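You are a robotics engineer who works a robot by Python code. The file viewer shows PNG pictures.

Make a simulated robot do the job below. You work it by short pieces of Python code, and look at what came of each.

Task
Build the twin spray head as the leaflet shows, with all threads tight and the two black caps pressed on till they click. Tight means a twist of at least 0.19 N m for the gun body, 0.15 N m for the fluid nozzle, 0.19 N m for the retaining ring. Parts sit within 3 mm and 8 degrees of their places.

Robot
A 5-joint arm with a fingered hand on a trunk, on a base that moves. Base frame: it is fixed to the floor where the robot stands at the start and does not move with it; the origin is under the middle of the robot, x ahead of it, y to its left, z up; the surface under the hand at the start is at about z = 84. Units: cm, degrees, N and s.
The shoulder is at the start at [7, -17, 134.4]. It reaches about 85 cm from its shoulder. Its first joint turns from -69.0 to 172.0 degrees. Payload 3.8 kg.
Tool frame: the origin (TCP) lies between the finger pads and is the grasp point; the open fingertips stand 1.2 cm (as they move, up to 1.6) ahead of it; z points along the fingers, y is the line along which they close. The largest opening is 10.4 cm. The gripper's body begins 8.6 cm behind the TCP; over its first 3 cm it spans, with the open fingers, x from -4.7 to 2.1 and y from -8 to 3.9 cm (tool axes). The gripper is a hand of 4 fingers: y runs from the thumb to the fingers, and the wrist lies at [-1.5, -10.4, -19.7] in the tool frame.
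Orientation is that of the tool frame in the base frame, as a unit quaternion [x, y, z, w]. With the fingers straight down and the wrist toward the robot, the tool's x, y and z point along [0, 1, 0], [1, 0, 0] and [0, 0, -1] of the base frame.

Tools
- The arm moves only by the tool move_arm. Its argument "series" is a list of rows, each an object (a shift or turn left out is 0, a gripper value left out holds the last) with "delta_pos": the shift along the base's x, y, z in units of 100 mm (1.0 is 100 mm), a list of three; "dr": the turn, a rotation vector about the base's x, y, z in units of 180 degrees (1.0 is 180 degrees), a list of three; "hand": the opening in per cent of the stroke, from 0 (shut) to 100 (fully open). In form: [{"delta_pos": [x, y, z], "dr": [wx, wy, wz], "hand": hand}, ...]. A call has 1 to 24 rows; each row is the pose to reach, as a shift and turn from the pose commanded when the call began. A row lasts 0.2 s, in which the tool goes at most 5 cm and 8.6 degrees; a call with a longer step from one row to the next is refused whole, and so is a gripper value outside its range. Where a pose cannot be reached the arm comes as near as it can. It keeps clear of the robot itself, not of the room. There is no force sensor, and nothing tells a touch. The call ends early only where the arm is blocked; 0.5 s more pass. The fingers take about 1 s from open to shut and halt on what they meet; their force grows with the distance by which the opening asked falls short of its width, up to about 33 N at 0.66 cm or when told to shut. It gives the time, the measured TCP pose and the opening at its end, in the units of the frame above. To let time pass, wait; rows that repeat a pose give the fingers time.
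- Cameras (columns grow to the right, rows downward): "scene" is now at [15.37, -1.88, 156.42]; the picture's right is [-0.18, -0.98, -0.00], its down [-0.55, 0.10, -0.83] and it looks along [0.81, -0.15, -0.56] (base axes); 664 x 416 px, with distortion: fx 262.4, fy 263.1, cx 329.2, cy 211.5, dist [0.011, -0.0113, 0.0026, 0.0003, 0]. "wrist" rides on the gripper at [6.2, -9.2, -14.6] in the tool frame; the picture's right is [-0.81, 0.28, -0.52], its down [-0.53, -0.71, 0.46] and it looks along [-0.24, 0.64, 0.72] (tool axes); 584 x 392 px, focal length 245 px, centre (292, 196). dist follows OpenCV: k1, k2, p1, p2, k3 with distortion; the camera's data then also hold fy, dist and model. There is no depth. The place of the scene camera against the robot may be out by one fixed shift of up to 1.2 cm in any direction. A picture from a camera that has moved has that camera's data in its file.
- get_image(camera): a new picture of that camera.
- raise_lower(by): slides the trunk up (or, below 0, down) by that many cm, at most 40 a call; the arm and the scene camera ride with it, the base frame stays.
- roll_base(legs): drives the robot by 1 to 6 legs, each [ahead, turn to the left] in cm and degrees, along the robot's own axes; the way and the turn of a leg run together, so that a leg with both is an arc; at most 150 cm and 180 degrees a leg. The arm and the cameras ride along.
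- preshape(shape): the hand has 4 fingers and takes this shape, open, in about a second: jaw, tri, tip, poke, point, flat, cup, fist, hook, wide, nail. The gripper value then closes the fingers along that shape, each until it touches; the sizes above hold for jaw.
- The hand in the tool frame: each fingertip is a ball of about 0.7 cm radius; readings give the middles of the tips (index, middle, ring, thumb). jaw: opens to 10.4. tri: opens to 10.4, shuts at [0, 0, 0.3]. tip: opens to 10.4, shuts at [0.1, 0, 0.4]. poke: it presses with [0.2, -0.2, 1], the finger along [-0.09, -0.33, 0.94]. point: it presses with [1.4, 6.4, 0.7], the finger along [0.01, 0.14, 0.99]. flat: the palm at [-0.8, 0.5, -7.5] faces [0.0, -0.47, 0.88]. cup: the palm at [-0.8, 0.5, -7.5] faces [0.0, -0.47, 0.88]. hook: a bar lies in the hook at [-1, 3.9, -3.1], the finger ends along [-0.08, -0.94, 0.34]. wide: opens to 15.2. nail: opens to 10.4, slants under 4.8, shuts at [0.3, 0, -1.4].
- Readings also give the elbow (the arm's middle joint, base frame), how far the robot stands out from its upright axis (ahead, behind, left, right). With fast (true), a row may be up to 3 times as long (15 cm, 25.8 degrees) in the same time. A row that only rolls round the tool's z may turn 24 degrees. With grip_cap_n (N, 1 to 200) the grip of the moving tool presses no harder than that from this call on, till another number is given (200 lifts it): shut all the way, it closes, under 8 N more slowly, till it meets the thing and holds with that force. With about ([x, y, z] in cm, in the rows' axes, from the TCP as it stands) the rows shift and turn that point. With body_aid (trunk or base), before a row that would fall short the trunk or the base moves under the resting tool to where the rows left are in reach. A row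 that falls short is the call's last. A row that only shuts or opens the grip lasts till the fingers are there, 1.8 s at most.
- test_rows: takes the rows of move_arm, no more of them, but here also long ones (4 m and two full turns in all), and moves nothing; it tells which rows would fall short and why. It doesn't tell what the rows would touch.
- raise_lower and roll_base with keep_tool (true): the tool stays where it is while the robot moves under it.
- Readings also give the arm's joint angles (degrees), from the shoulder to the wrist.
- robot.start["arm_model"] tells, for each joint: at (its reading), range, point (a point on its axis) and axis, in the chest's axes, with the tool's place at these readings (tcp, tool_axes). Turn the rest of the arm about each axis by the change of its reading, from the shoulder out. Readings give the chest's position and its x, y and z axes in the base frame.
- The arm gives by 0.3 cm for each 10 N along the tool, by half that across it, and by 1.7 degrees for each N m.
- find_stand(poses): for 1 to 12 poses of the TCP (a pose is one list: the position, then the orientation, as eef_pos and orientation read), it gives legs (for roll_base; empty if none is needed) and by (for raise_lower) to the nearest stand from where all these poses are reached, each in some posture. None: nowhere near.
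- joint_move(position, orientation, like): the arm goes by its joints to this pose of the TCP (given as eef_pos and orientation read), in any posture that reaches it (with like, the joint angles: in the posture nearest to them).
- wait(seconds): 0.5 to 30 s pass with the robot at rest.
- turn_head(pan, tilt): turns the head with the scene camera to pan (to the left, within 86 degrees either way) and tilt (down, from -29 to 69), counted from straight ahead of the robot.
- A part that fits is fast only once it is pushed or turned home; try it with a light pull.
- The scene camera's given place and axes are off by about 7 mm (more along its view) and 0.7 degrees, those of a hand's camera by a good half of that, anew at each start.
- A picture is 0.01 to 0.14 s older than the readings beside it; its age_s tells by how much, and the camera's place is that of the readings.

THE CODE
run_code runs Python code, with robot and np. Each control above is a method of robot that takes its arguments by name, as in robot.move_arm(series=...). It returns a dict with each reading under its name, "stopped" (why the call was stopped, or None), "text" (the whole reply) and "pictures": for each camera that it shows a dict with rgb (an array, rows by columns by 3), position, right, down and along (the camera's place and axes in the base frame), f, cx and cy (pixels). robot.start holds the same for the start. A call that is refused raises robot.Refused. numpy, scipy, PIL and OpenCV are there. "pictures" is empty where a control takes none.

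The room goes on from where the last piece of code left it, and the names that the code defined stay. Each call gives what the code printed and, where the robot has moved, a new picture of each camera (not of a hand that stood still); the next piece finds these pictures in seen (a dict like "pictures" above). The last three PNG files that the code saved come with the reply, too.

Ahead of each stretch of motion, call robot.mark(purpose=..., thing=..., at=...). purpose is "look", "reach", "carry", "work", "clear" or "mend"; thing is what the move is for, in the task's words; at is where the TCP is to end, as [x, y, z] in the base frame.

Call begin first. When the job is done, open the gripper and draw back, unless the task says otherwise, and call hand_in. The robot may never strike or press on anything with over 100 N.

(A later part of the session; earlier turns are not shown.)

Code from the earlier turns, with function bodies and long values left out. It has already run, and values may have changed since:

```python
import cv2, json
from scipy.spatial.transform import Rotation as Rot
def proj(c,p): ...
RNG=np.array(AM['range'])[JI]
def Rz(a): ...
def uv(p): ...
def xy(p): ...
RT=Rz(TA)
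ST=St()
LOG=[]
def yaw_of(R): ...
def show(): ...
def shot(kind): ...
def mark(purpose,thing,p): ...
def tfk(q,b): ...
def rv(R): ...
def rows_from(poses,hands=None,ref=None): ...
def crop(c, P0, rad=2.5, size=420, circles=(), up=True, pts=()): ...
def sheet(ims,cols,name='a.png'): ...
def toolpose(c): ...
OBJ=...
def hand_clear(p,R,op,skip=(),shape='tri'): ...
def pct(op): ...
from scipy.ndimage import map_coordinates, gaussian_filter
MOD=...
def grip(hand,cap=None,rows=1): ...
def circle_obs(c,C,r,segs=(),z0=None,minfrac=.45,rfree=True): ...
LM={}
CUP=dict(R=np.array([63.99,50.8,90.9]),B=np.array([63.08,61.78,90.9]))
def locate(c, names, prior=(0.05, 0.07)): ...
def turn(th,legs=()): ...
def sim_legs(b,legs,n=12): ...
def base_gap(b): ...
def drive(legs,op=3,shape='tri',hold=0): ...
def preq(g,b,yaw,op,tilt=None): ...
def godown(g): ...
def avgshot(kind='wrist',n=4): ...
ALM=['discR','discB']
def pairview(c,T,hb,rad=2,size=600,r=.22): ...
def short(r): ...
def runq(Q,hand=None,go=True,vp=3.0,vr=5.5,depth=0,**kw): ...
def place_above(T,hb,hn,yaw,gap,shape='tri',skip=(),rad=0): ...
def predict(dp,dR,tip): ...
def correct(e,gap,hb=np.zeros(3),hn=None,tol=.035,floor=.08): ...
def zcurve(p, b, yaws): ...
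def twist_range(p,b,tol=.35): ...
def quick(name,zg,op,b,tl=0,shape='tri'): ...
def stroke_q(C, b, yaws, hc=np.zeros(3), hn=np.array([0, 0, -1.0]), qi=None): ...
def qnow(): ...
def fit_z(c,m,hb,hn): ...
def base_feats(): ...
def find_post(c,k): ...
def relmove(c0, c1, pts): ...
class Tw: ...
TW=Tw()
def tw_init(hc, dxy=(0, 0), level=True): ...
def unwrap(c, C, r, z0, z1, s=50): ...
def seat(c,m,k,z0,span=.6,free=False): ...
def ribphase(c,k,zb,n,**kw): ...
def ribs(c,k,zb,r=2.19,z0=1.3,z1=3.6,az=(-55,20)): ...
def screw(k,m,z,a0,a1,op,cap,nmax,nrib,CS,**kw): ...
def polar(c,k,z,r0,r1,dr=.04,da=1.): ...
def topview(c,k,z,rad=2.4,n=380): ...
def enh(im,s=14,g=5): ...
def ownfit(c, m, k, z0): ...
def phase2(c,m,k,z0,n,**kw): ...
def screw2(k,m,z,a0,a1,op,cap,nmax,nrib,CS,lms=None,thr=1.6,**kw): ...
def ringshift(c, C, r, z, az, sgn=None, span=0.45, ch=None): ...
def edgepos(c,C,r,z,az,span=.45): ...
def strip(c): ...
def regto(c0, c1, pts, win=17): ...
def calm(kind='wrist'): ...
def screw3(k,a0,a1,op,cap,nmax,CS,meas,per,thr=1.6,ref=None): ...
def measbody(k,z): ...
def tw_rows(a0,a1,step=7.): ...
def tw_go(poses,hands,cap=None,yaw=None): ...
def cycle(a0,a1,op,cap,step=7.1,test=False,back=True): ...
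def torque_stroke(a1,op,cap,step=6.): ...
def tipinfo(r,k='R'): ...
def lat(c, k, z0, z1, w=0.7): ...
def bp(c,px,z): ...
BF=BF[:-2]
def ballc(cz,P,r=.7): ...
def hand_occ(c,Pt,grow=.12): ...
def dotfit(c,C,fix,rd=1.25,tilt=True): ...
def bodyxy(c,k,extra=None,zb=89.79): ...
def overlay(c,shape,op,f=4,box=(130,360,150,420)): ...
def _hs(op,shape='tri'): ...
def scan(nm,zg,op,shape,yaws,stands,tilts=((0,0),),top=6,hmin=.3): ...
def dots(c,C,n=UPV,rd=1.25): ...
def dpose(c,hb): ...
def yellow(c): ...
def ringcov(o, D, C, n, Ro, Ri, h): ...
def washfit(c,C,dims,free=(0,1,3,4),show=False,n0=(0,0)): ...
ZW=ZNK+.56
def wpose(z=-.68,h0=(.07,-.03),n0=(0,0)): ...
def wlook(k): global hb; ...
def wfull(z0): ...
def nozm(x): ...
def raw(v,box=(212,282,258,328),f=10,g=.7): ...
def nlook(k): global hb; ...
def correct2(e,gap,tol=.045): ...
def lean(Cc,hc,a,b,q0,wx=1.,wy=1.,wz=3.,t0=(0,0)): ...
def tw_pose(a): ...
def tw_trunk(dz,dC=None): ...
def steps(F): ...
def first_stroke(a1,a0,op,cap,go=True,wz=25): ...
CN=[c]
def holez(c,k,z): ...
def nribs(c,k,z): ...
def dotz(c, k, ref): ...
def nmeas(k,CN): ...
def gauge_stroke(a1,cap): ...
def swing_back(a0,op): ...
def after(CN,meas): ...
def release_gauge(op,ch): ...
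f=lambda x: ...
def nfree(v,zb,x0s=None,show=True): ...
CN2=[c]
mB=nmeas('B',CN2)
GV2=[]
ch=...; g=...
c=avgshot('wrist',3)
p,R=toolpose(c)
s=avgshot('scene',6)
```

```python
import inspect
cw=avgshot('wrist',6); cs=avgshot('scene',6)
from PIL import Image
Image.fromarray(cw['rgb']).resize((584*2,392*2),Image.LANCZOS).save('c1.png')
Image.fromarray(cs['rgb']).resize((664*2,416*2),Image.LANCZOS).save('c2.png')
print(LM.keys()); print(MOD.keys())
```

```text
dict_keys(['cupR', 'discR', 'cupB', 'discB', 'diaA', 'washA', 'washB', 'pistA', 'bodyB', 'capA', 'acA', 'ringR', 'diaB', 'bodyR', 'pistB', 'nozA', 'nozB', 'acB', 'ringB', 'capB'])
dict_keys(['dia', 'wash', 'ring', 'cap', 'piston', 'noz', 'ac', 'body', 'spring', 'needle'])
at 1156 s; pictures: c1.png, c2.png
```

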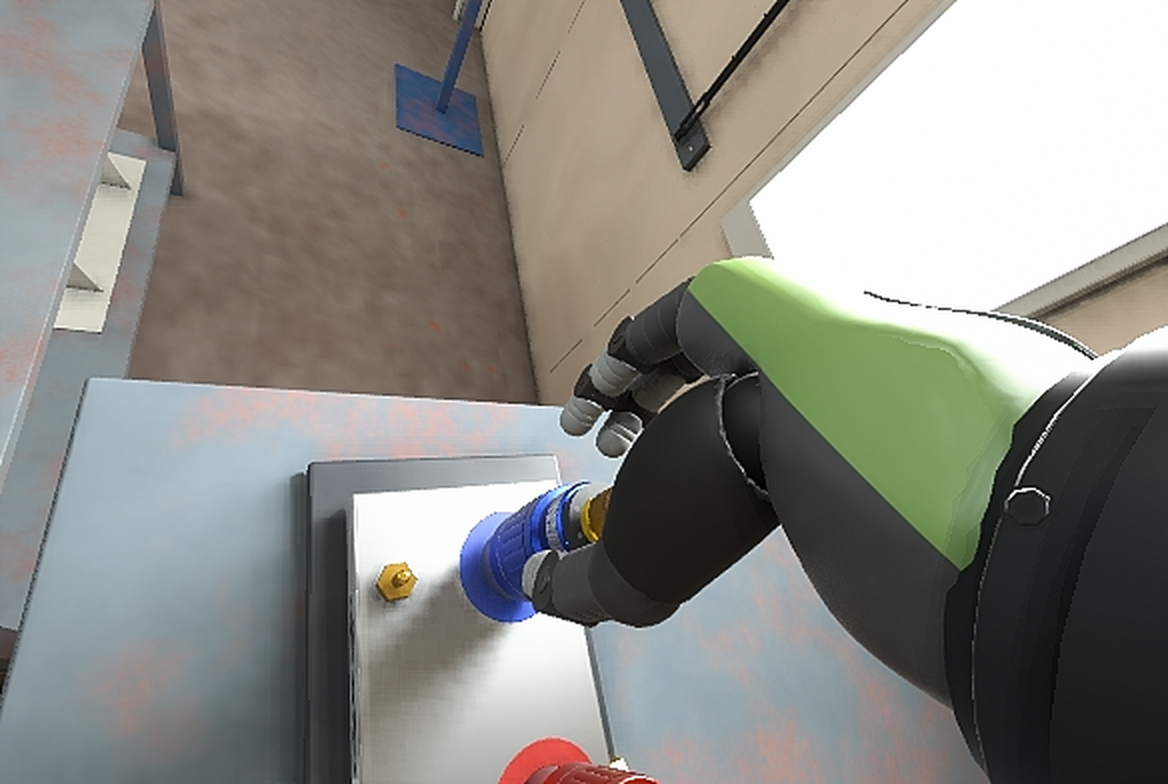

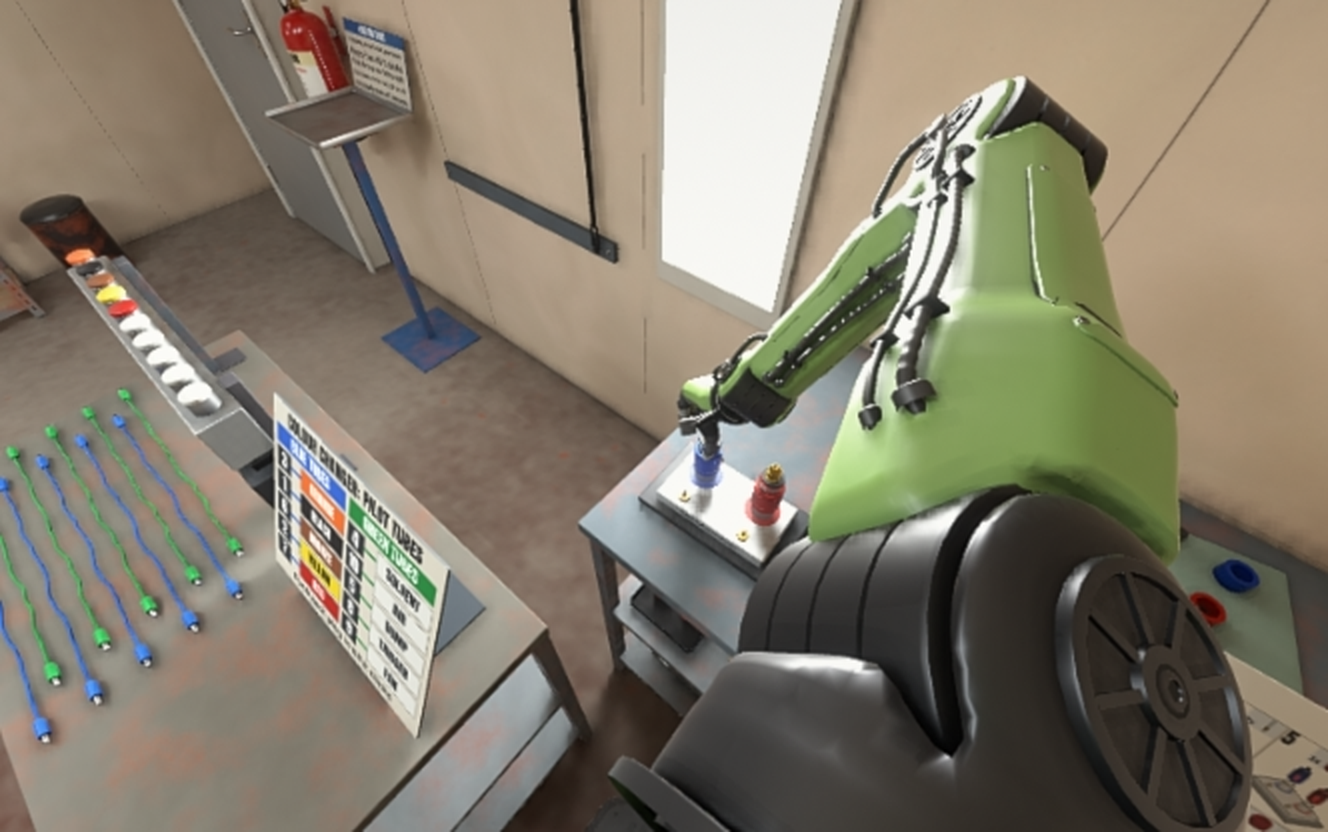

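```python
def ovl(c,pts,f=2,box=None):
    a=np.array(Image.fromarray(c['rgb']).resize((c['rgb'].shape[1]*f,c['rgb'].shape[0]*f),Image.LANCZOS)).copy()
    for p in pts:
        u=proj(c,xy(np.array(p,float)));cv2.drawMarker(a,tuple(((u+.5)*f).round().astype(int)),(255,0,255),cv2.MARKER_CROSS,10,1)
    return a if box is None else a[box[0]*f:box[1]*f,box[2]*f:box[3]*f]
pts=list(BF)+[LM['discB'][0],LM['discR'][0]]
o=CN2[-1] if isinstance(CN2[-1],dict) else CN2[-1][0]
print(type(CN2[-1]), o['st']['p'], toolpose(o)[0], yaw_of(toolpose(o)[1]))
Image.fromarray(np.vstack([ovl(o,pts,3,(170,392,20,380)),ovl(cw,pts,3,(170,392,20,380))])).save('a.png')
```

```text
<class 'dict'> [81.56 33.49 98.32] [62.87 61.77 98.41] 107.88762411517298
at 1156 s; pictures: a.png
```

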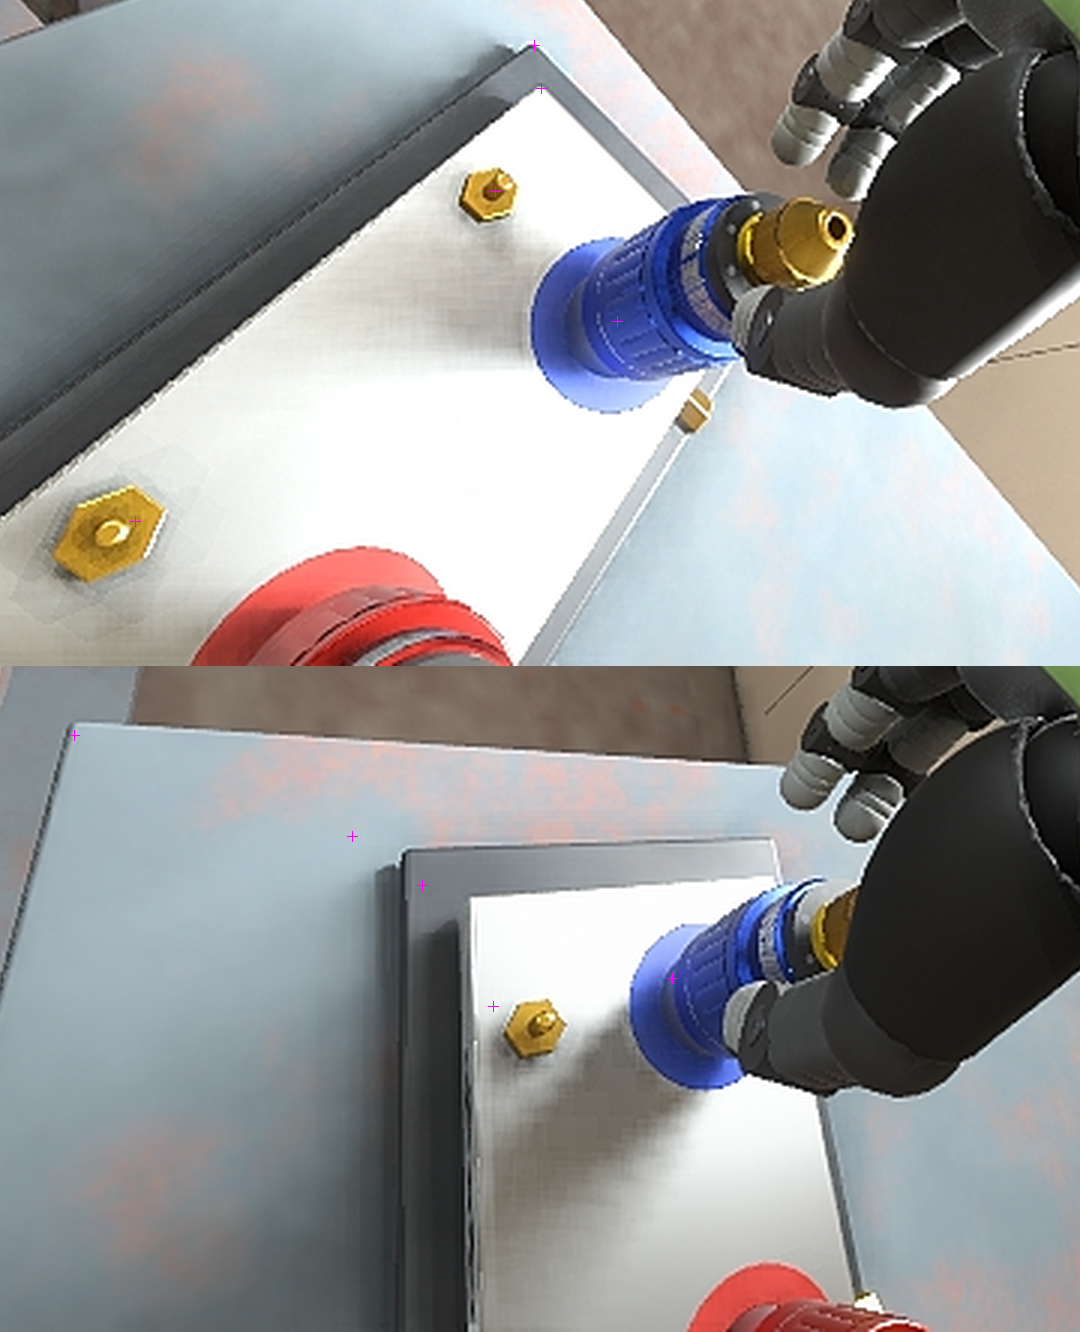

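```python
CUP0={k:np.array(CUP[k]).copy() for k in 'RB'};BF0=[np.array(p).copy() for p in BF]
def T2(x,P):
    P=np.array(P,float);c0=np.r_[CUP0['B'][:2],0];return (P-c0)@Rz(x[2]).T+c0+[x[0],x[1],0]
for nm,px,z in [('lowcorner',(153.6,230.9),84.9),('upcorner',(176.2,246.9),87.52),('post',(198,290.5),87.87),('upfar',(278,240),87.52),('lowfar',(277.3,227.7),84.9)]:
    print(nm,bp(cw,px,z).round(2))
for k,g in [('B',(64.3,60.9)),('R',(64.3,49.9))]:
    for it in range(2):
        C=np.r_[g,87.52];o_=circle_obs(cw,C,2.86,[(g[0],g[1],87.5,90.9,1.9),(g[0],g[1],89.8,96,2.3)],minfrac=.15,rfree=False)
        if o_: g=C[:2]+o_[1][:2];print(k,g,o_[2])
```

```text
lowcorner [54.63 67.53 84.9 ]
upcorner [56.48 64.95 87.52]
post [58.33 60.6  87.87]
upfar [67.93 65.33 87.52]
lowfar [69.67 67.89 84.9 ]
B [64.29 60.79] 1.582877767985307
B [64.29 60.79] 1.5828746174691055
R [64.65 49.8 ] 1.6727480297283706
R [64.65 49.8 ] 1.6727633246046532
at 1156 s; pictures: none, as the robot has not moved
```

```python
XS=np.array([1.21,-.99,-2.85])
def setbase(x):
    global BF
    for k in 'RB':
        CUP[k]=T2(x,CUP0[k]);u,v=CUP[k][:2]
        LM['disc'+k]=(np.r_[u,v,87.52],2.86,[(u,v,87.5,90.9,1.9),(u,v,89.8,96.2,2.25)])
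        LM['cup'+k]=(np.r_[u,v,90.9],1.47,[])
    BF=[T2(x,p) for p in BF0[:-1]]+[BF0[-1]]
setbase(XS);print(CUP,OBJ['cupR'],OBJ['cupB'],ALM)
print(TW.C,TW.hc,TW.b)
```

```text
{'R': array([64.65, 49.78, 90.9 ]), 'B': array([64.29, 60.79, 90.9 ])} ('cupNoz', np.float64(63.99), np.float64(50.8), 87.52) ('cupWash', np.float64(63.08), np.float64(61.78), 87.52) ['discR', 'discB']
[62.99 61.85 97.69] [-0.03 -0.08  0.4 ] [ 12.92  24.3   91.47 142.99]
at 1156 s; pictures: none, as the robot has not moved
```

```python
OBJ['cupR']=('cupNoz',*CUP['R'][:2],87.52);OBJ['cupB']=('cupNoz',*CUP['B'][:2],87.52)
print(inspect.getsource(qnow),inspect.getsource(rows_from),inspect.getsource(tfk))
c=avgshot('wrist',4);print(locate(c,ALM)); pt,Rt=toolpose(c)
pf,Rf=tfk(qnow(),ST.b);print('read',ST.p,'cam',pt,'fk',pf,yaw_of(Rt),yaw_of(Rf),ST.tips)
ax=np.r_[CUP['B'][:2],97.85];print('axis in tool',Rt.T@(ax-pt))
for a in (108,95,80,65,50,44):
    q,t,dz=lean(np.r_[CUP['B'][:2],97.8],np.array([0.02,-.05,.4]),a,ST.b,qnow(),2,1,22);print(a,t.round(2),round(dz,2),q.round(1))
for a in (108,95,80,65,50,44):
    q,t,dz=lean(np.r_[CUP['B'][:2],97.8],np.array([0.02,-.05,.4]),a,ST.b+[0,-1,0,0],qnow(),2,1,22);print(a,t.round(2),round(dz,2),q.round(1))
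```

```text
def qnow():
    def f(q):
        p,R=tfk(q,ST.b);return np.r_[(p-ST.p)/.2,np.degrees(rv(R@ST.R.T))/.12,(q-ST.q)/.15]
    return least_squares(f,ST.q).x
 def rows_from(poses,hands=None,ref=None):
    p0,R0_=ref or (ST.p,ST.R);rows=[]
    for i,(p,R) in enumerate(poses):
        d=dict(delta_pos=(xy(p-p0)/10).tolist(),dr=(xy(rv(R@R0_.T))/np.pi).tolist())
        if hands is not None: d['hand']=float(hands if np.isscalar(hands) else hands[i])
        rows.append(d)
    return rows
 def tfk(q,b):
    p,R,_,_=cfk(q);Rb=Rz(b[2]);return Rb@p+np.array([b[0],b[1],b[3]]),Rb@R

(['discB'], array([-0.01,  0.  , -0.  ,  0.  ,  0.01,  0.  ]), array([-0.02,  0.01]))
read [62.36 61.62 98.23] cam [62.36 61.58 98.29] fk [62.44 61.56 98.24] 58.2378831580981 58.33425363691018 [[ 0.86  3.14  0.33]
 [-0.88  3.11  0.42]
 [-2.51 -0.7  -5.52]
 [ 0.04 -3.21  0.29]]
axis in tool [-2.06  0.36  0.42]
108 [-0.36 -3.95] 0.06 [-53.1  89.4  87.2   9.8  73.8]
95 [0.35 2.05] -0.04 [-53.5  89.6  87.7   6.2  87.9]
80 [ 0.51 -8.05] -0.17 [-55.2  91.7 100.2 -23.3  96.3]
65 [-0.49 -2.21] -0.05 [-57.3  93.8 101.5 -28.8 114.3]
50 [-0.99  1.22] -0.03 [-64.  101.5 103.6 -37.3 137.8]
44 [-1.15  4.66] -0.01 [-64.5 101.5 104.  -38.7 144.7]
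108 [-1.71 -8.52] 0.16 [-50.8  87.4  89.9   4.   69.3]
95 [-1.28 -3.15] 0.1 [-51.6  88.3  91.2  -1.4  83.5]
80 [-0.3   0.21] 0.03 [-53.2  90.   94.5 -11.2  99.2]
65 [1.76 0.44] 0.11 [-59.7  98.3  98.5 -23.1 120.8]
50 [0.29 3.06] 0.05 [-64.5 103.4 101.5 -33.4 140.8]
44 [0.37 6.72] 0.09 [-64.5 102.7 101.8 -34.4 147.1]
at 1156 s; pictures: none, as the robot has not moved
```

```python
Cc=np.r_[CUP['B'][:2],97.8];hc=np.array([0.02,-.05,.4]);q=qnow();print(q,RNG)
for a in range(44,112,4):
    best=[]
    for q0 in (qnow(),np.array([-53,89,87,10,74.]),np.array([-64,101,103,-37,137.])):
        q,t,dz=lean(Cc,hc,a,ST.b,q0,2,1,22);best.append((np.hypot(2*t[0],t[1])**2+(22*dz)**2,t,dz,q))
    b=min(best,key=lambda x:x[0]);print(a,b[1].round(2),round(b[2],2),b[3].round(1),[round(x[0],1) for x in best])
```

```text
[-63.46 103.19 103.73 -32.38 131.93] [[ -66.  170.]
 [ -23.  147.]
 [   2.  144.]
 [-115.  115.]
 [-172.  172.]]
44 [-1.15  4.66] -0.01 [-64.5 101.5 104.  -38.7 144.7] [np.float64(27.0), np.float64(27.0), np.float64(27.0)]
48 [-1.17  2.07] -0.03 [-64.5 102.  103.8 -38.2 140.5] [np.float64(10.1), np.float64(10.1), np.float64(10.1)]
52 [-0.76  0.66] -0.02 [-63.2 100.7 103.3 -36.1 134.8] [np.float64(3.0), np.float64(3.0), np.float64(3.0)]
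56 [-0.41 -0.03] -0.02 [-61.2  98.4 102.6 -33.5 128.4] [np.float64(0.8), np.float64(0.8), np.float64(0.8)]
60 [-0.4  -0.64] -0.02 [-59.1  95.8 102.  -31.  121.6] [np.float64(1.3), np.float64(1.3), np.float64(1.3)]
64 [-0.49 -1.85] -0.04 [-57.6  94.1 101.6 -29.2 115.6] [np.float64(5.3), np.float64(5.3), np.float64(5.3)]
68 [-0.44 -3.38] -0.07 [-56.7  93.1 101.2 -27.7 110.3] [np.float64(14.6), np.float64(14.6), np.float64(14.6)]
72 [-0.24 -4.99] -0.1 [-56.   92.5 100.9 -26.3 105.4] [np.float64(29.9), np.float64(218.1), np.float64(29.9)]
76 [ 0.07 -6.57] -0.13 [-55.6  92.  100.6 -24.9 100.7] [np.float64(51.6), np.float64(158.5), np.float64(51.6)]
80 [ 0.51 -8.05] -0.17 [-55.2  91.7 100.2 -23.3  96.3] [np.float64(79.8), np.float64(107.3), np.float64(79.8)]
84 [1.67 6.65] -0.15 [-54.2  89.9  88.3   2.8  99.8] [np.float64(114.4), np.float64(66.4), np.float64(114.4)]
88 [1.12 5.07] -0.1 [-53.9  89.8  88.    4.1  95.5] [np.float64(154.3), np.float64(35.7), np.float64(154.3)]
92 [0.64 3.37] -0.06 [-53.6  89.7  87.8   5.3  91.1] [np.float64(14.9), np.float64(14.9), np.float64(14.9)]
96 [0.26 1.6 ] -0.03 [-53.5  89.6  87.6   6.4  86.8] [np.float64(3.2), np.float64(3.2), np.float64(3.2)]
100 [-0.03 -0.22] 0.0 [-53.3  89.5  87.5   7.6  82.5] [np.float64(0.1), np.float64(0.1), np.float64(0.1)]
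104 [-0.24 -2.08] 0.03 [-53.2  89.5  87.3   8.7  78.1] [np.float64(5.0), np.float64(5.0), np.float64(5.0)]
108 [-0.36 -3.95] 0.06 [-53.1  89.4  87.2   9.8  73.8] [np.float64(17.7), np.float64(17.7), np.float64(17.7)]
at 1156 s; pictures: none, as the robot has not moved
```

```python
TW.hc=np.array([0.05,-.05,.4]);TW.b=ST.b.copy();TW.q=qnow();TW.cur=tfk(TW.q,TW.b);TW.yaw=yaw_of(TW.cur[1]);TW.wz=22
off=TW.cur[0]-pt  # fk minus camera-based
TW.C=np.r_[CUP['B'][:2]+off[:2],97.72+off[2]];print(off,TW.C)
P1=tw_pose(67)[0];P0=TW.cur
from scipy.spatial.transform import Slerp
sl=Slerp([0,1],Rot.from_matrix([P0[1],P1[1]]))
F=[(P0[0]+(P1[0]-P0[0])*s,sl(s).as_matrix()) for s in (.35,.75,1.)]
print(robot.test_rows(series=rows_from(F,[pct(4.5)]*3,TW.cur))['text'][:200])
mark('mend','fluid nozzle',P1[0]);print(tw_go(F,[pct(4.5),pct(4.2),pct(3.4)],None,67));show()
c=avgshot('wrist',4);print(locate(c,ALM));pt,Rt=toolpose(c);print(pt,ST.tips[[0,1,3]],'axis in tool',Rt.T@(np.r_[CUP['B'][:2],97.75]-pt),bodyxy(c,'B'))
Image.fromarray(raw(c,(190,330,210,350),7)).save('a.png')
```

```text
[ 0.08 -0.02 -0.05] [64.37 60.77 97.67]
every row is in reach
fingertips at the last pose, as now bent (base frame): [[84.2, 34.7, 97.6], [85.4, 33.4, 97.7], [83.7, 29.8, 103.6], [80.3, 29.6, 97.7]]
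True
t 1157.4 p [64.35 60.73 97.95] yaw 67.2 z-axis [ 1.94 -0.7 ] q [-56.8  92.7 100.4 -26.2 111.4] b [ 12.97  24.17  91.33 143.12] op 3.25 stop None
(['discB'], array([ 0.05,  0.02,  0.02,  0.02, -0.04,  0.01]), array([ 0.05, -0.05]))
[64.31 60.64 98.13] [[ 0.8   2.18  0.45]
 [-0.91  2.39  0.4 ]
 [ 0.06 -1.9   0.15]] axis in tool [0.09 0.13 0.38] (array([-0.02,  0.  ]), np.float64(1.2))
at 1157 s; pictures: scene, wrist, a.png
```

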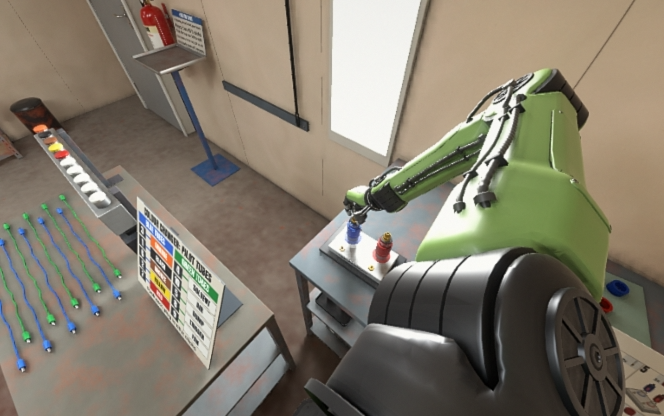

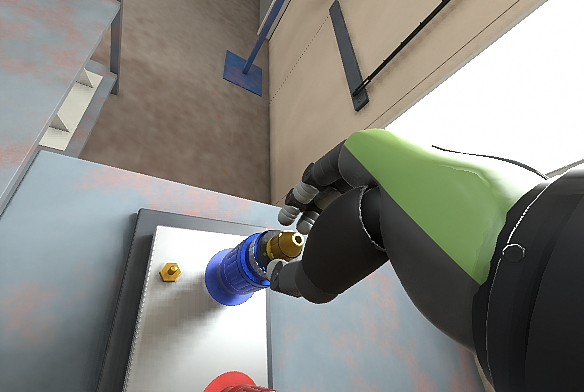

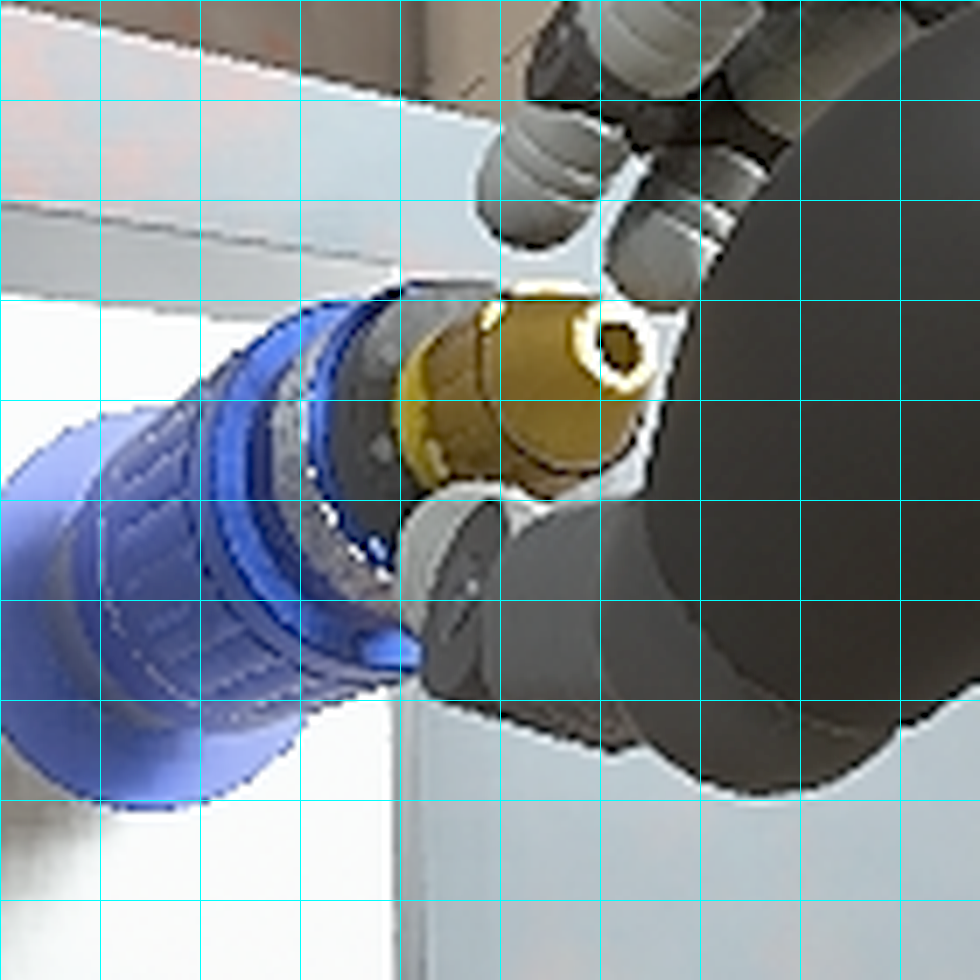

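```python
cref=c
mark('work','fluid nozzle',TW.cur[0])
F=[TW.cur]*3+tw_rows(67,50,4.3);F+=[F[-1]]
assert tw_go(F,[0]*len(F),21,50)
ch=shot('wrist');Rm=Rot.from_matrix([toolpose(ch)[1],ST.R]).mean().as_matrix();g=np.degrees(rv(Rm@TW.cur[1].T))
print('give',g.round(2),'shift',(ST.p-TW.cur[0]).round(2),'op',ST.op,'tips',ST.tips[[0,1,3]],'q5 %.1f'%(ST.q[4]-tw_pose(50)[1][4]))
ch=avgshot('wrist',4);print(locate(ch,ALM),bodyxy(ch,'B'))
Image.fromarray(raw(ch,(190,330,210,350),7)).save('a.png')
```

```text
PROBLEM stopped in row 8: the arm was blocked; the commanded pose is now the measured one []
Traceback (most recent call last):
  File "code250", line 4, in <module>
    assert tw_go(F,[0]*len(F),21,50)
           ~~~~~^^^^^^^^^^^^^^^^^^^^
AssertionError
at 1161 s; pictures: scene, wrist
```

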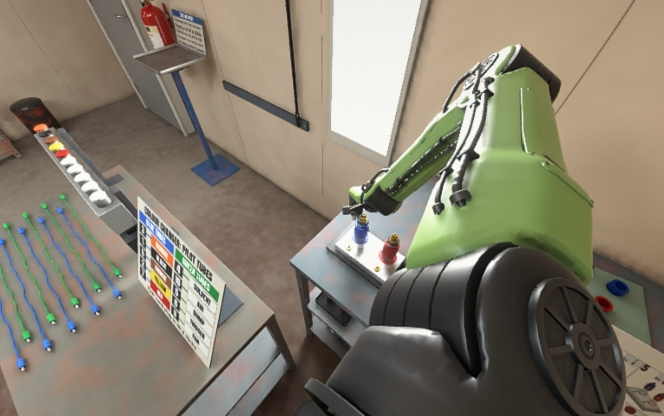

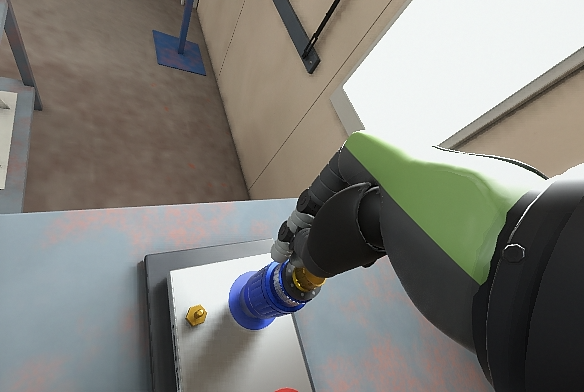

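```python
show();print(ST.tips);print(ST.r['text'][:1500])
ch=avgshot('wrist',4);print(toolpose(ch)[0],locate(ch,ALM),bodyxy(ch,'B'))
cs=avgshot('scene',4)
Image.fromarray(raw(ch,(180,350,200,370),6)).save('a.png')
Image.fromarray(raw(cs,(180,290,320,430),9)).save('c1.png')
```

```text
t 1160.9 p [64.35 61.07 98.18] yaw 50.8 z-axis [-0.46  1.57] q [-63.5 101.3 103.2 -36.3 136.9] b [ 12.74  24.18  91.31 142.93] op 0.0 stop stopped in row 8: the arm was blocked; the commanded pose is now the measured one
[[ 0.45 -0.99 -0.13]
 [-1.04 -0.62 -0.19]
 [-2.46 -0.55 -6.49]
 [-0.17  1.08 -0.65]]
time_s: 1160.9
eef_pos: [82.66, 32.2, 98.18]
orientation: [0.511, 0.86, 0.013, -0.006]
opening: 0.0
shape: tri
fingertips: [[0.45, -0.99, -0.13], [-1.04, -0.62, -0.19], [-2.46, -0.55, -6.49], [-0.17, 1.08, -0.65]]
joint angles: [-63.5, 101.3, 0.0, 103.2, 0.0, -36.3, 136.9]
elbow: [73.29, 12.99, 143.35]
joints allow a turn about the tool's z of: [0.0, -10.0]
trunk travel left (down, up): [-88.2, 5.8]
robot x, y, heading: [21.26, 17.36, 68.8]
stands out: [39.8, 27.2, 30.9, 57.9]
chest position: [20.94, 17.57, 142.93]
chest axes: [[0.3569, 0.9341, -0.0003], [-0.9341, 0.3569, -0.0005], [-0.0003, 0.0005, 1.0]]
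head pan, tilt: [-52.1, 50.0]
stopped in row 8: the arm was blocked; the commanded pose is now the measured one
[64.08 61.11 98.24] ([], array([0., 0., 0., 0., 0., 0.]), array([], dtype=float64)) (array([0.01, 0.06]), np.float64(0.32))
at 1161 s; pictures: a.png, c1.png
```

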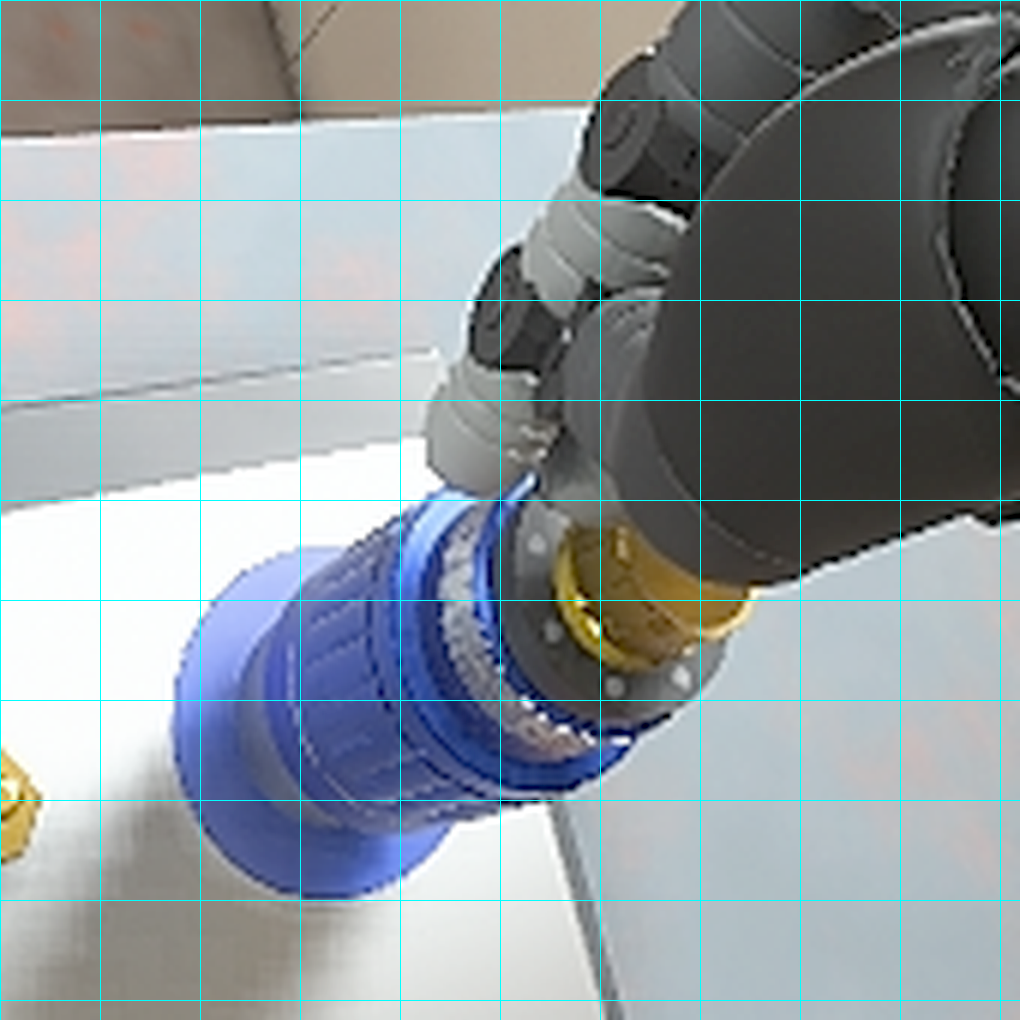

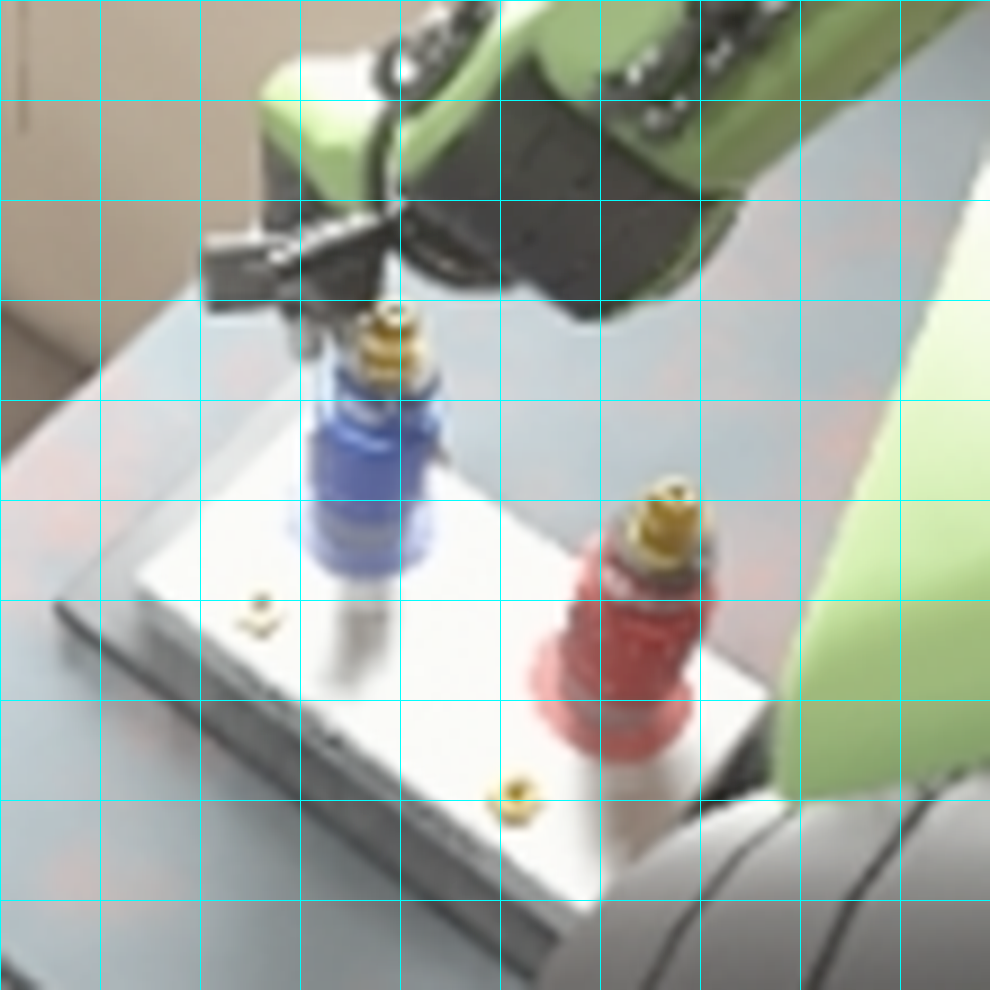

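```python
def discfit(c,g):
    for it in range(3):
        C=np.r_[g,87.52];o_=circle_obs(c,C,2.86,[(g[0],g[1],87.5,90.9,1.9),(g[0],g[1],89.8,96,2.3)],minfrac=.1,rfree=False)
        if not o_: return None
        g=C[:2]+o_[1][:2]
    return g,o_[2]
for nm,px,z in [('lowcorner',(145,255),84.9),('upcorner',(169,271),87.52),('post',(197,315),87.87),('discB',(254,300),87.52),('tablecorner',(0,215),84)]:
    print(nm,bp(ch,px,z).round(2))
gB=discfit(ch,bp(ch,(254,300),87.52)[:2]);print(gB)
Image.fromarray(ovl(ch,list(BF0)+list(BF),3,(180,392,0,360))).save('a.png')
pt,Rt=toolpose(ch);print('axis in tool',Rt.T@(np.r_[gB[0],97.75]-pt))
for r in LOG[-4:]: print(r['time_s'],r['eef_pos'],r['fingertips'],r['opening'])
```

```text
lowcorner [56.4  66.22 84.9 ]
upcorner [57.94 63.54 87.52]
post [59.63 59.1  87.87]
discB [65.35 58.82 87.52]
tablecorner [46.05 72.12 84.  ]
(array([65.51, 58.95]), np.float64(1.6612967667372744))
axis in tool [-2.48 -0.77  0.42]
1154.2 [80.33, 33.64, 98.72] [[0.6, -0.6, -0.21], [-1.47, 2.06, 0.65], [-2.45, -0.37, -6.63], [-0.2, 0.26, -0.25]] 0.73
1156.3 [81.03, 33.46, 98.23] [[0.86, 3.14, 0.33], [-0.88, 3.11, 0.42], [-2.51, -0.7, -5.52], [0.04, -3.21, 0.29]] 4.67
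1157.4 [82.54, 31.89, 97.95] [[0.8, 2.18, 0.45], [-0.91, 2.39, 0.4], [-2.51, -0.78, -5.6], [0.06, -1.9, 0.15]] 3.25
1160.9 [82.66, 32.2, 98.18] [[0.45, -0.99, -0.13], [-1.04, -0.62, -0.19], [-2.46, -0.55, -6.49], [-0.17, 1.08, -0.65]] 0.0
at 1161 s; pictures: a.png
```

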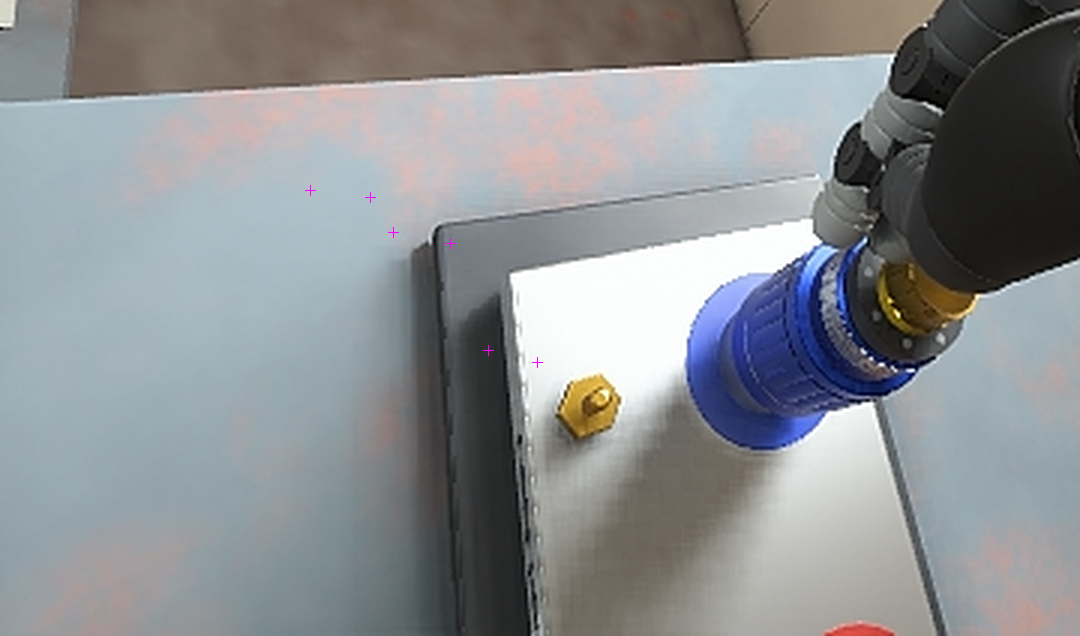

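```python
for i,r in enumerate(LOG):
    if r['time_s']>780 and r['opening']<2.6 and r['eef_pos'][2]>96 and r['eef_pos'][2]<100:
        R_=RT.T@Rot.from_quat(r['orientation']).as_matrix();t=np.array(r['fingertips'])[[0,1,3]]
        print(i,r['time_s'],uv(r['eef_pos']).round(2),'%.1f'%yaw_of(R_),r['opening'],t.ravel().tolist())
print([ (r['time_s'],r['opening']) for r in LOG[-14:]])
```

```text
325 889.7 [64.16 50.75 98.24] 49.5 1.36 [0.89, 1.11, 0.41, -0.89, 1.16, 0.32, -0.01, -1.63, 0.16]
327 896.2 [64.02 50.75 98.48] 49.5 0.97 [0.89, 1.12, 0.44, -0.77, 1.02, 0.42, -0.05, -1.53, 0.37]
329 902.7 [63.85 50.84 98.42] 49.5 1.08 [0.8, 0.98, 0.37, -1.03, 0.96, 0.43, -0.09, -1.54, 0.23]
331 909.8 [63.99 50.83 98.48] 49.6 1.28 [0.78, 1.15, 0.36, -0.84, 1.17, 0.3, -0.11, -1.5, 0.16]
333 916.6 [63.97 50.76 98.35] 49.7 1.04 [0.99, 1.11, 0.43, -0.9, 1.2, 0.48, 0.01, -1.47, 0.35]
335 923.1 [64.02 50.87 98.33] 49.7 1.26 [0.8, 0.95, 0.47, -0.81, 1.19, 0.3, -0.31, -1.64, 0.22]
337 930.0 [63.82 50.89 98.4 ] 50.1 1.06 [0.73, 0.99, 0.34, -0.86, 1.22, 0.3, -0.53, -1.49, 0.19]
340 936.7 [63.74 50.65 98.28] 49.8 0.45 [1.1, 0.01, 0.1, -0.98, 1.35, 0.34, -0.51, -1.19, 0.2]
355 966.4 [63.43 61.84 99.96] 96.0 1.13 [0.78, 1.6, 0.39, -0.91, 1.05, 0.37, -0.02, -1.59, 0.31]
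356 967.0 [63.28 61.74 99.94] 96.4 1.13 [0.78, 1.6, 0.39, -0.91, 1.05, 0.37, -0.02, -1.59, 0.31]
357 967.6 [63.34 61.82 99.49] 96.4 1.13 [0.78, 1.6, 0.39, -0.91, 1.05, 0.37, -0.02, -1.59, 0.31]
358 968.5 [63.28 61.73 99.06] 96.4 1.2 [0.93, 1.61, 0.37, -0.77, 1.1, 0.34, 0.02, -1.57, 0.4]
359 969.3 [63.26 61.77 98.94] 96.4 1.44 [0.8, 1.45, 0.46, -0.86, 1.04, 0.24, 0.03, -1.5, 0.32]
385 1119.4 [63.01 62.02 98.44] 49.8 1.1 [0.92, 0.81, 0.34, -0.93, 1.13, 0.39, 0.01, -1.61, 0.18]
387 1126.2 [62.96 62.07 98.46] 49.8 0.68 [1.11, 0.57, 0.38, -0.89, 1.07, 0.4, 0.15, -1.62, 0.23]
389 1132.9 [62.95 61.95 98.52] 49.8 0.82 [1.01, 0.55, 0.35, -1.1, 1.12, 0.39, 0.3, -1.55, 0.18]
391 1139.7 [63.4  61.71 98.31] 49.7 0.9 [1.08, 0.78, 0.39, -0.64, 1.05, 0.27, 0.09, -1.69, 0.23]
393 1146.5 [63.02 61.58 98.54] 50.0 1.03 [1.38, 0.59, 0.23, -1.04, 1.13, 0.2, 0.08, -1.47, 0.09]
396 1154.2 [61.64 61.52 98.72] 58.2 0.73 [0.6, -0.6, -0.21, -1.47, 2.06, 0.65, -0.2, 0.26, -0.25]
399 1160.9 [64.35 61.07 98.18] 50.8 0.0 [0.45, -0.99, -0.13, -1.04, -0.62, -0.19, -0.17, 1.08, -0.65]
[(1122.7, 3.07), (1126.2, 0.68), (1129.5, 3.22), (1132.9, 0.82), (1136.2, 3.39), (1139.7, 0.9), (1143.0, 3.5), (1146.5, 1.03), (1149.9, 3.22), (1150.4, 3.22), (1154.2, 0.73), (1156.3, 4.67), (1157.4, 3.25), (1160.9, 0.0)]
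at 1161 s; pictures: none, as the robot has not moved
```

```python
def unwrap(c,C,rot=0,z0=97.1,z1=98.6,r=1.02,a0=120,a1=330):
    A,Z=np.meshgrid(np.radians(np.arange(a0,a1,.25)+rot),np.arange(z1,z0,-.015))
    P=np.c_[C[0]+r*np.cos(A.ravel()),C[1]+r*np.sin(A.ravel()),Z.ravel()];U=proj(c,P@RT.T)
    im=np.stack([map_coordinates(c['rgb'][...,k].astype(float),[U[:,1],U[:,0]],order=3) for k in range(3)],-1).reshape(*A.shape,3)
    im=np.clip(255*(np.clip(im,0,255)/255)**.7,0,255).astype(np.uint8).copy();im[:6,::120]=(0,255,255);return im
ims=[unwrap(v,CUP0['B']) for v in CN2[-6:]]+[unwrap(cref,CUP['B'],-2.85),unwrap(ch,gB[0],-6.5)]
Image.fromarray(np.vstack(ims)).save('a.png')
```

```text
at 1161 s; pictures: a.png
```

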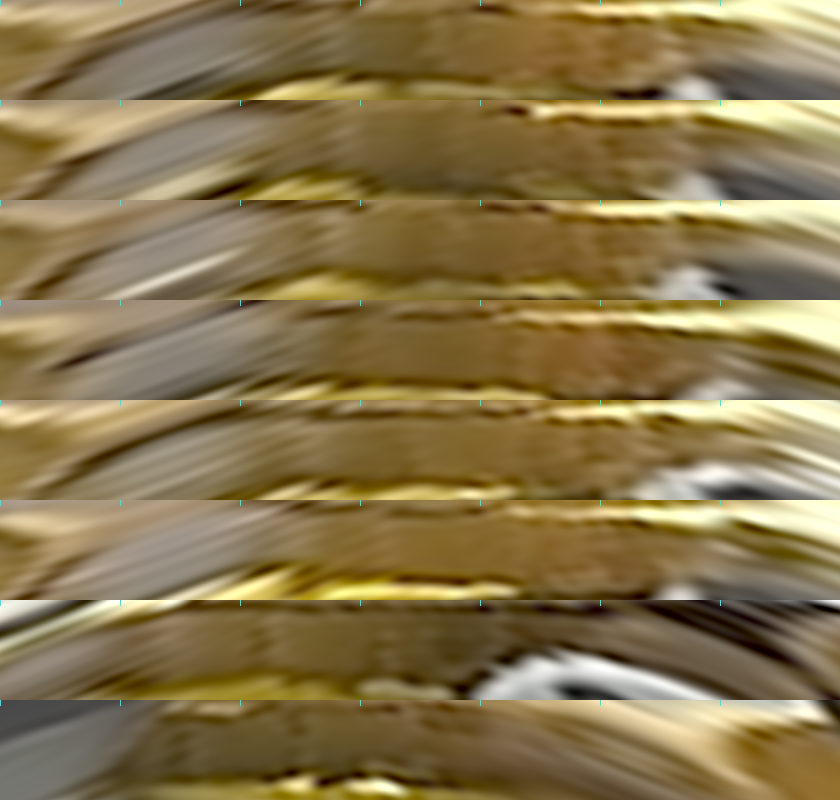

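```python
XS=np.array([2.43,-2.83,-6.5]);setbase(XS);print(CUP)
OBJ['cupR']=('cupNoz',*CUP['R'][:2],87.52);OBJ['cupB']=('cupNoz',*CUP['B'][:2],87.52)
Image.fromarray(ovl(ch,list(BF)+[LM['discR'][0]+[0,2.86,0]],3,(180,392,0,360))).save('a.png')
bb=np.array([12.95,24.17,91.32,143.1])
def leantab(Cc,hc,b,A,wz=22):
    out=[]
    for a in A:
        best=[]
        for q0 in (np.array([-53,89,87,10,74.]),np.array([-64,101,103,-37,137.])):
            q,t,dz=lean(Cc,hc,a,b,q0,2,1,wz);best.append((np.hypot(2*t[0],t[1])**2+(wz*dz)**2,t,dz,q))
        b_=min(best,key=lambda x:x[0]);out.append(np.r_[a,b_[1],b_[2],b_[3]])
    return np.array(out)
print(leantab(np.r_[CUP['B'][:2],97.7],hc,bb,range(44,112,6)).round(1))
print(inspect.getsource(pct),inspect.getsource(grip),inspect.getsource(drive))
```

```text
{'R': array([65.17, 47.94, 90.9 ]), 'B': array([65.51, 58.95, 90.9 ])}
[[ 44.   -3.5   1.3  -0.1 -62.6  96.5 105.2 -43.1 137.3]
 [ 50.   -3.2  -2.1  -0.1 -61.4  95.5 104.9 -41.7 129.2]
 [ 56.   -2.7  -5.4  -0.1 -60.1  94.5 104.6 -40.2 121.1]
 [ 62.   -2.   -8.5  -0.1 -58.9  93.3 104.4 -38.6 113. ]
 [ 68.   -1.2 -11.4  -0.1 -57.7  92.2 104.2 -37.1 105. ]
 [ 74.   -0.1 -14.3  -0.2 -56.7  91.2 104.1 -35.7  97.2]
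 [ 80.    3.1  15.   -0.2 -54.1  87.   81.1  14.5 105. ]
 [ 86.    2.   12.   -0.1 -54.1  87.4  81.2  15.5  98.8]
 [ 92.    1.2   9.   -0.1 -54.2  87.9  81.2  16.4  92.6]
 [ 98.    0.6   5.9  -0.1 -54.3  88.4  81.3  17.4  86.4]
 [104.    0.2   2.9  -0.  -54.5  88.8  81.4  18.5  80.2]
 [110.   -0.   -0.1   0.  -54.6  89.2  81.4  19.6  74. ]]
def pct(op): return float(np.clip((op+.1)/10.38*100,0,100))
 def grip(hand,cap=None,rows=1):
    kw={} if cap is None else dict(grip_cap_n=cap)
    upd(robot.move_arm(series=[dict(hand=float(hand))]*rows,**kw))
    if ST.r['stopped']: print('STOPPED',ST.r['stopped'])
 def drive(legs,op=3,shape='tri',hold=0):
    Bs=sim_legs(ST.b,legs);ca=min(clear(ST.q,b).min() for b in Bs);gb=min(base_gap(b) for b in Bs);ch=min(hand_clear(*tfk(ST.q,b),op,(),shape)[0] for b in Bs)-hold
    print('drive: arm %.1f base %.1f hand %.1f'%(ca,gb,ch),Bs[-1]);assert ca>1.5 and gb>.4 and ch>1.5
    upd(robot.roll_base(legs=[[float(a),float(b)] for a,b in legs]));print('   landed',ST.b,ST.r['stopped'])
at 1161 s; pictures: a.png
```

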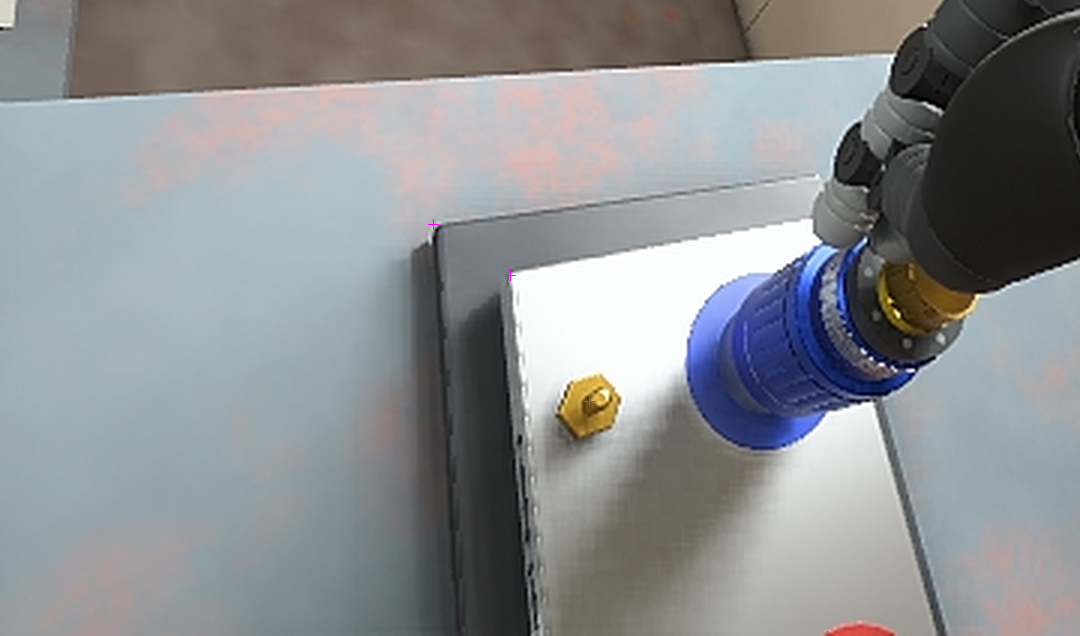

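```python
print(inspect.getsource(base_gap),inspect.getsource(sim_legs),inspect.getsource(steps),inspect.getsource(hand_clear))
print('orig',leantab(np.r_[CUP0['B'][:2],97.7],hc,np.array([13,24.2,91.3,143.1]),range(44,112,8))[:,:4].round(1).T)
for h in (91,86,81):
  for v in (18,19,20,21):
    b=np.array([13.0,v,h,143.1]);T=leantab(np.r_[CUP['B'][:2],97.7],hc,b,range(44,112,8));print(h,v,round(base_gap(b),1),T[:,2].round(0),abs(T[:,1]).max().round(1),abs(T[:,3]).max().round(2))
```

```text
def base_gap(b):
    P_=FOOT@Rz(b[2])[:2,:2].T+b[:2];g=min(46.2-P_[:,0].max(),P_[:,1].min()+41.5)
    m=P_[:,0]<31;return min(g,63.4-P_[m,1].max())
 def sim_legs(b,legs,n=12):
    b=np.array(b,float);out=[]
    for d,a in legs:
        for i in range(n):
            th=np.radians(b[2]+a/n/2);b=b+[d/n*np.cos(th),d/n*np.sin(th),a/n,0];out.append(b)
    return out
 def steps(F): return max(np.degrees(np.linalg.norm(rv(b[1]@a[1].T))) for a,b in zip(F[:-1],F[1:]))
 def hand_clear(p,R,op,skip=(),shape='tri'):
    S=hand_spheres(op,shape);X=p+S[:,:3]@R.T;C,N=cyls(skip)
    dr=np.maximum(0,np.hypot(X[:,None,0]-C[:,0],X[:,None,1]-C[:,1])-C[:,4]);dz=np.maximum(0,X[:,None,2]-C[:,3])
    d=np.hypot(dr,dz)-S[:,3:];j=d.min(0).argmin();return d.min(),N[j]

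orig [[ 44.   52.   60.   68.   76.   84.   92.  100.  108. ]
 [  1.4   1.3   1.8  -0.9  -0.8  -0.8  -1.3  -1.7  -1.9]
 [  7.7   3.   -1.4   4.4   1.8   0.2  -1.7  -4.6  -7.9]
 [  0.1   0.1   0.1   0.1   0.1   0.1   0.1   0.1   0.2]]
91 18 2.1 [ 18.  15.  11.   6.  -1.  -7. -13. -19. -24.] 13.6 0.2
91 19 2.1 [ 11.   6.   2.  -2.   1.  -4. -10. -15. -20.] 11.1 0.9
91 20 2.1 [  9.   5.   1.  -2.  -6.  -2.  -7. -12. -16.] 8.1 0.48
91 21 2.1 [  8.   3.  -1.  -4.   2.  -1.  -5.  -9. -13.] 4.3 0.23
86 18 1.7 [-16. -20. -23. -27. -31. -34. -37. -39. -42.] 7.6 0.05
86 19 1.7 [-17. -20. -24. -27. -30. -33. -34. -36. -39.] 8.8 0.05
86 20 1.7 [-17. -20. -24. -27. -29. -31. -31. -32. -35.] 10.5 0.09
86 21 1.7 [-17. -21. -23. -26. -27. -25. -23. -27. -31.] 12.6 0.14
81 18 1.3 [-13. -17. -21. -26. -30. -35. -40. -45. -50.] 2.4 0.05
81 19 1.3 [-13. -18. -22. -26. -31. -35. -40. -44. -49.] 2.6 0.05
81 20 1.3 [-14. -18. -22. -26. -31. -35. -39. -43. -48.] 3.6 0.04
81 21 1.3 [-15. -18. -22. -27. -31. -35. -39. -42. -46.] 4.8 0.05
at 1161 s; pictures: none, as the robot has not moved
```

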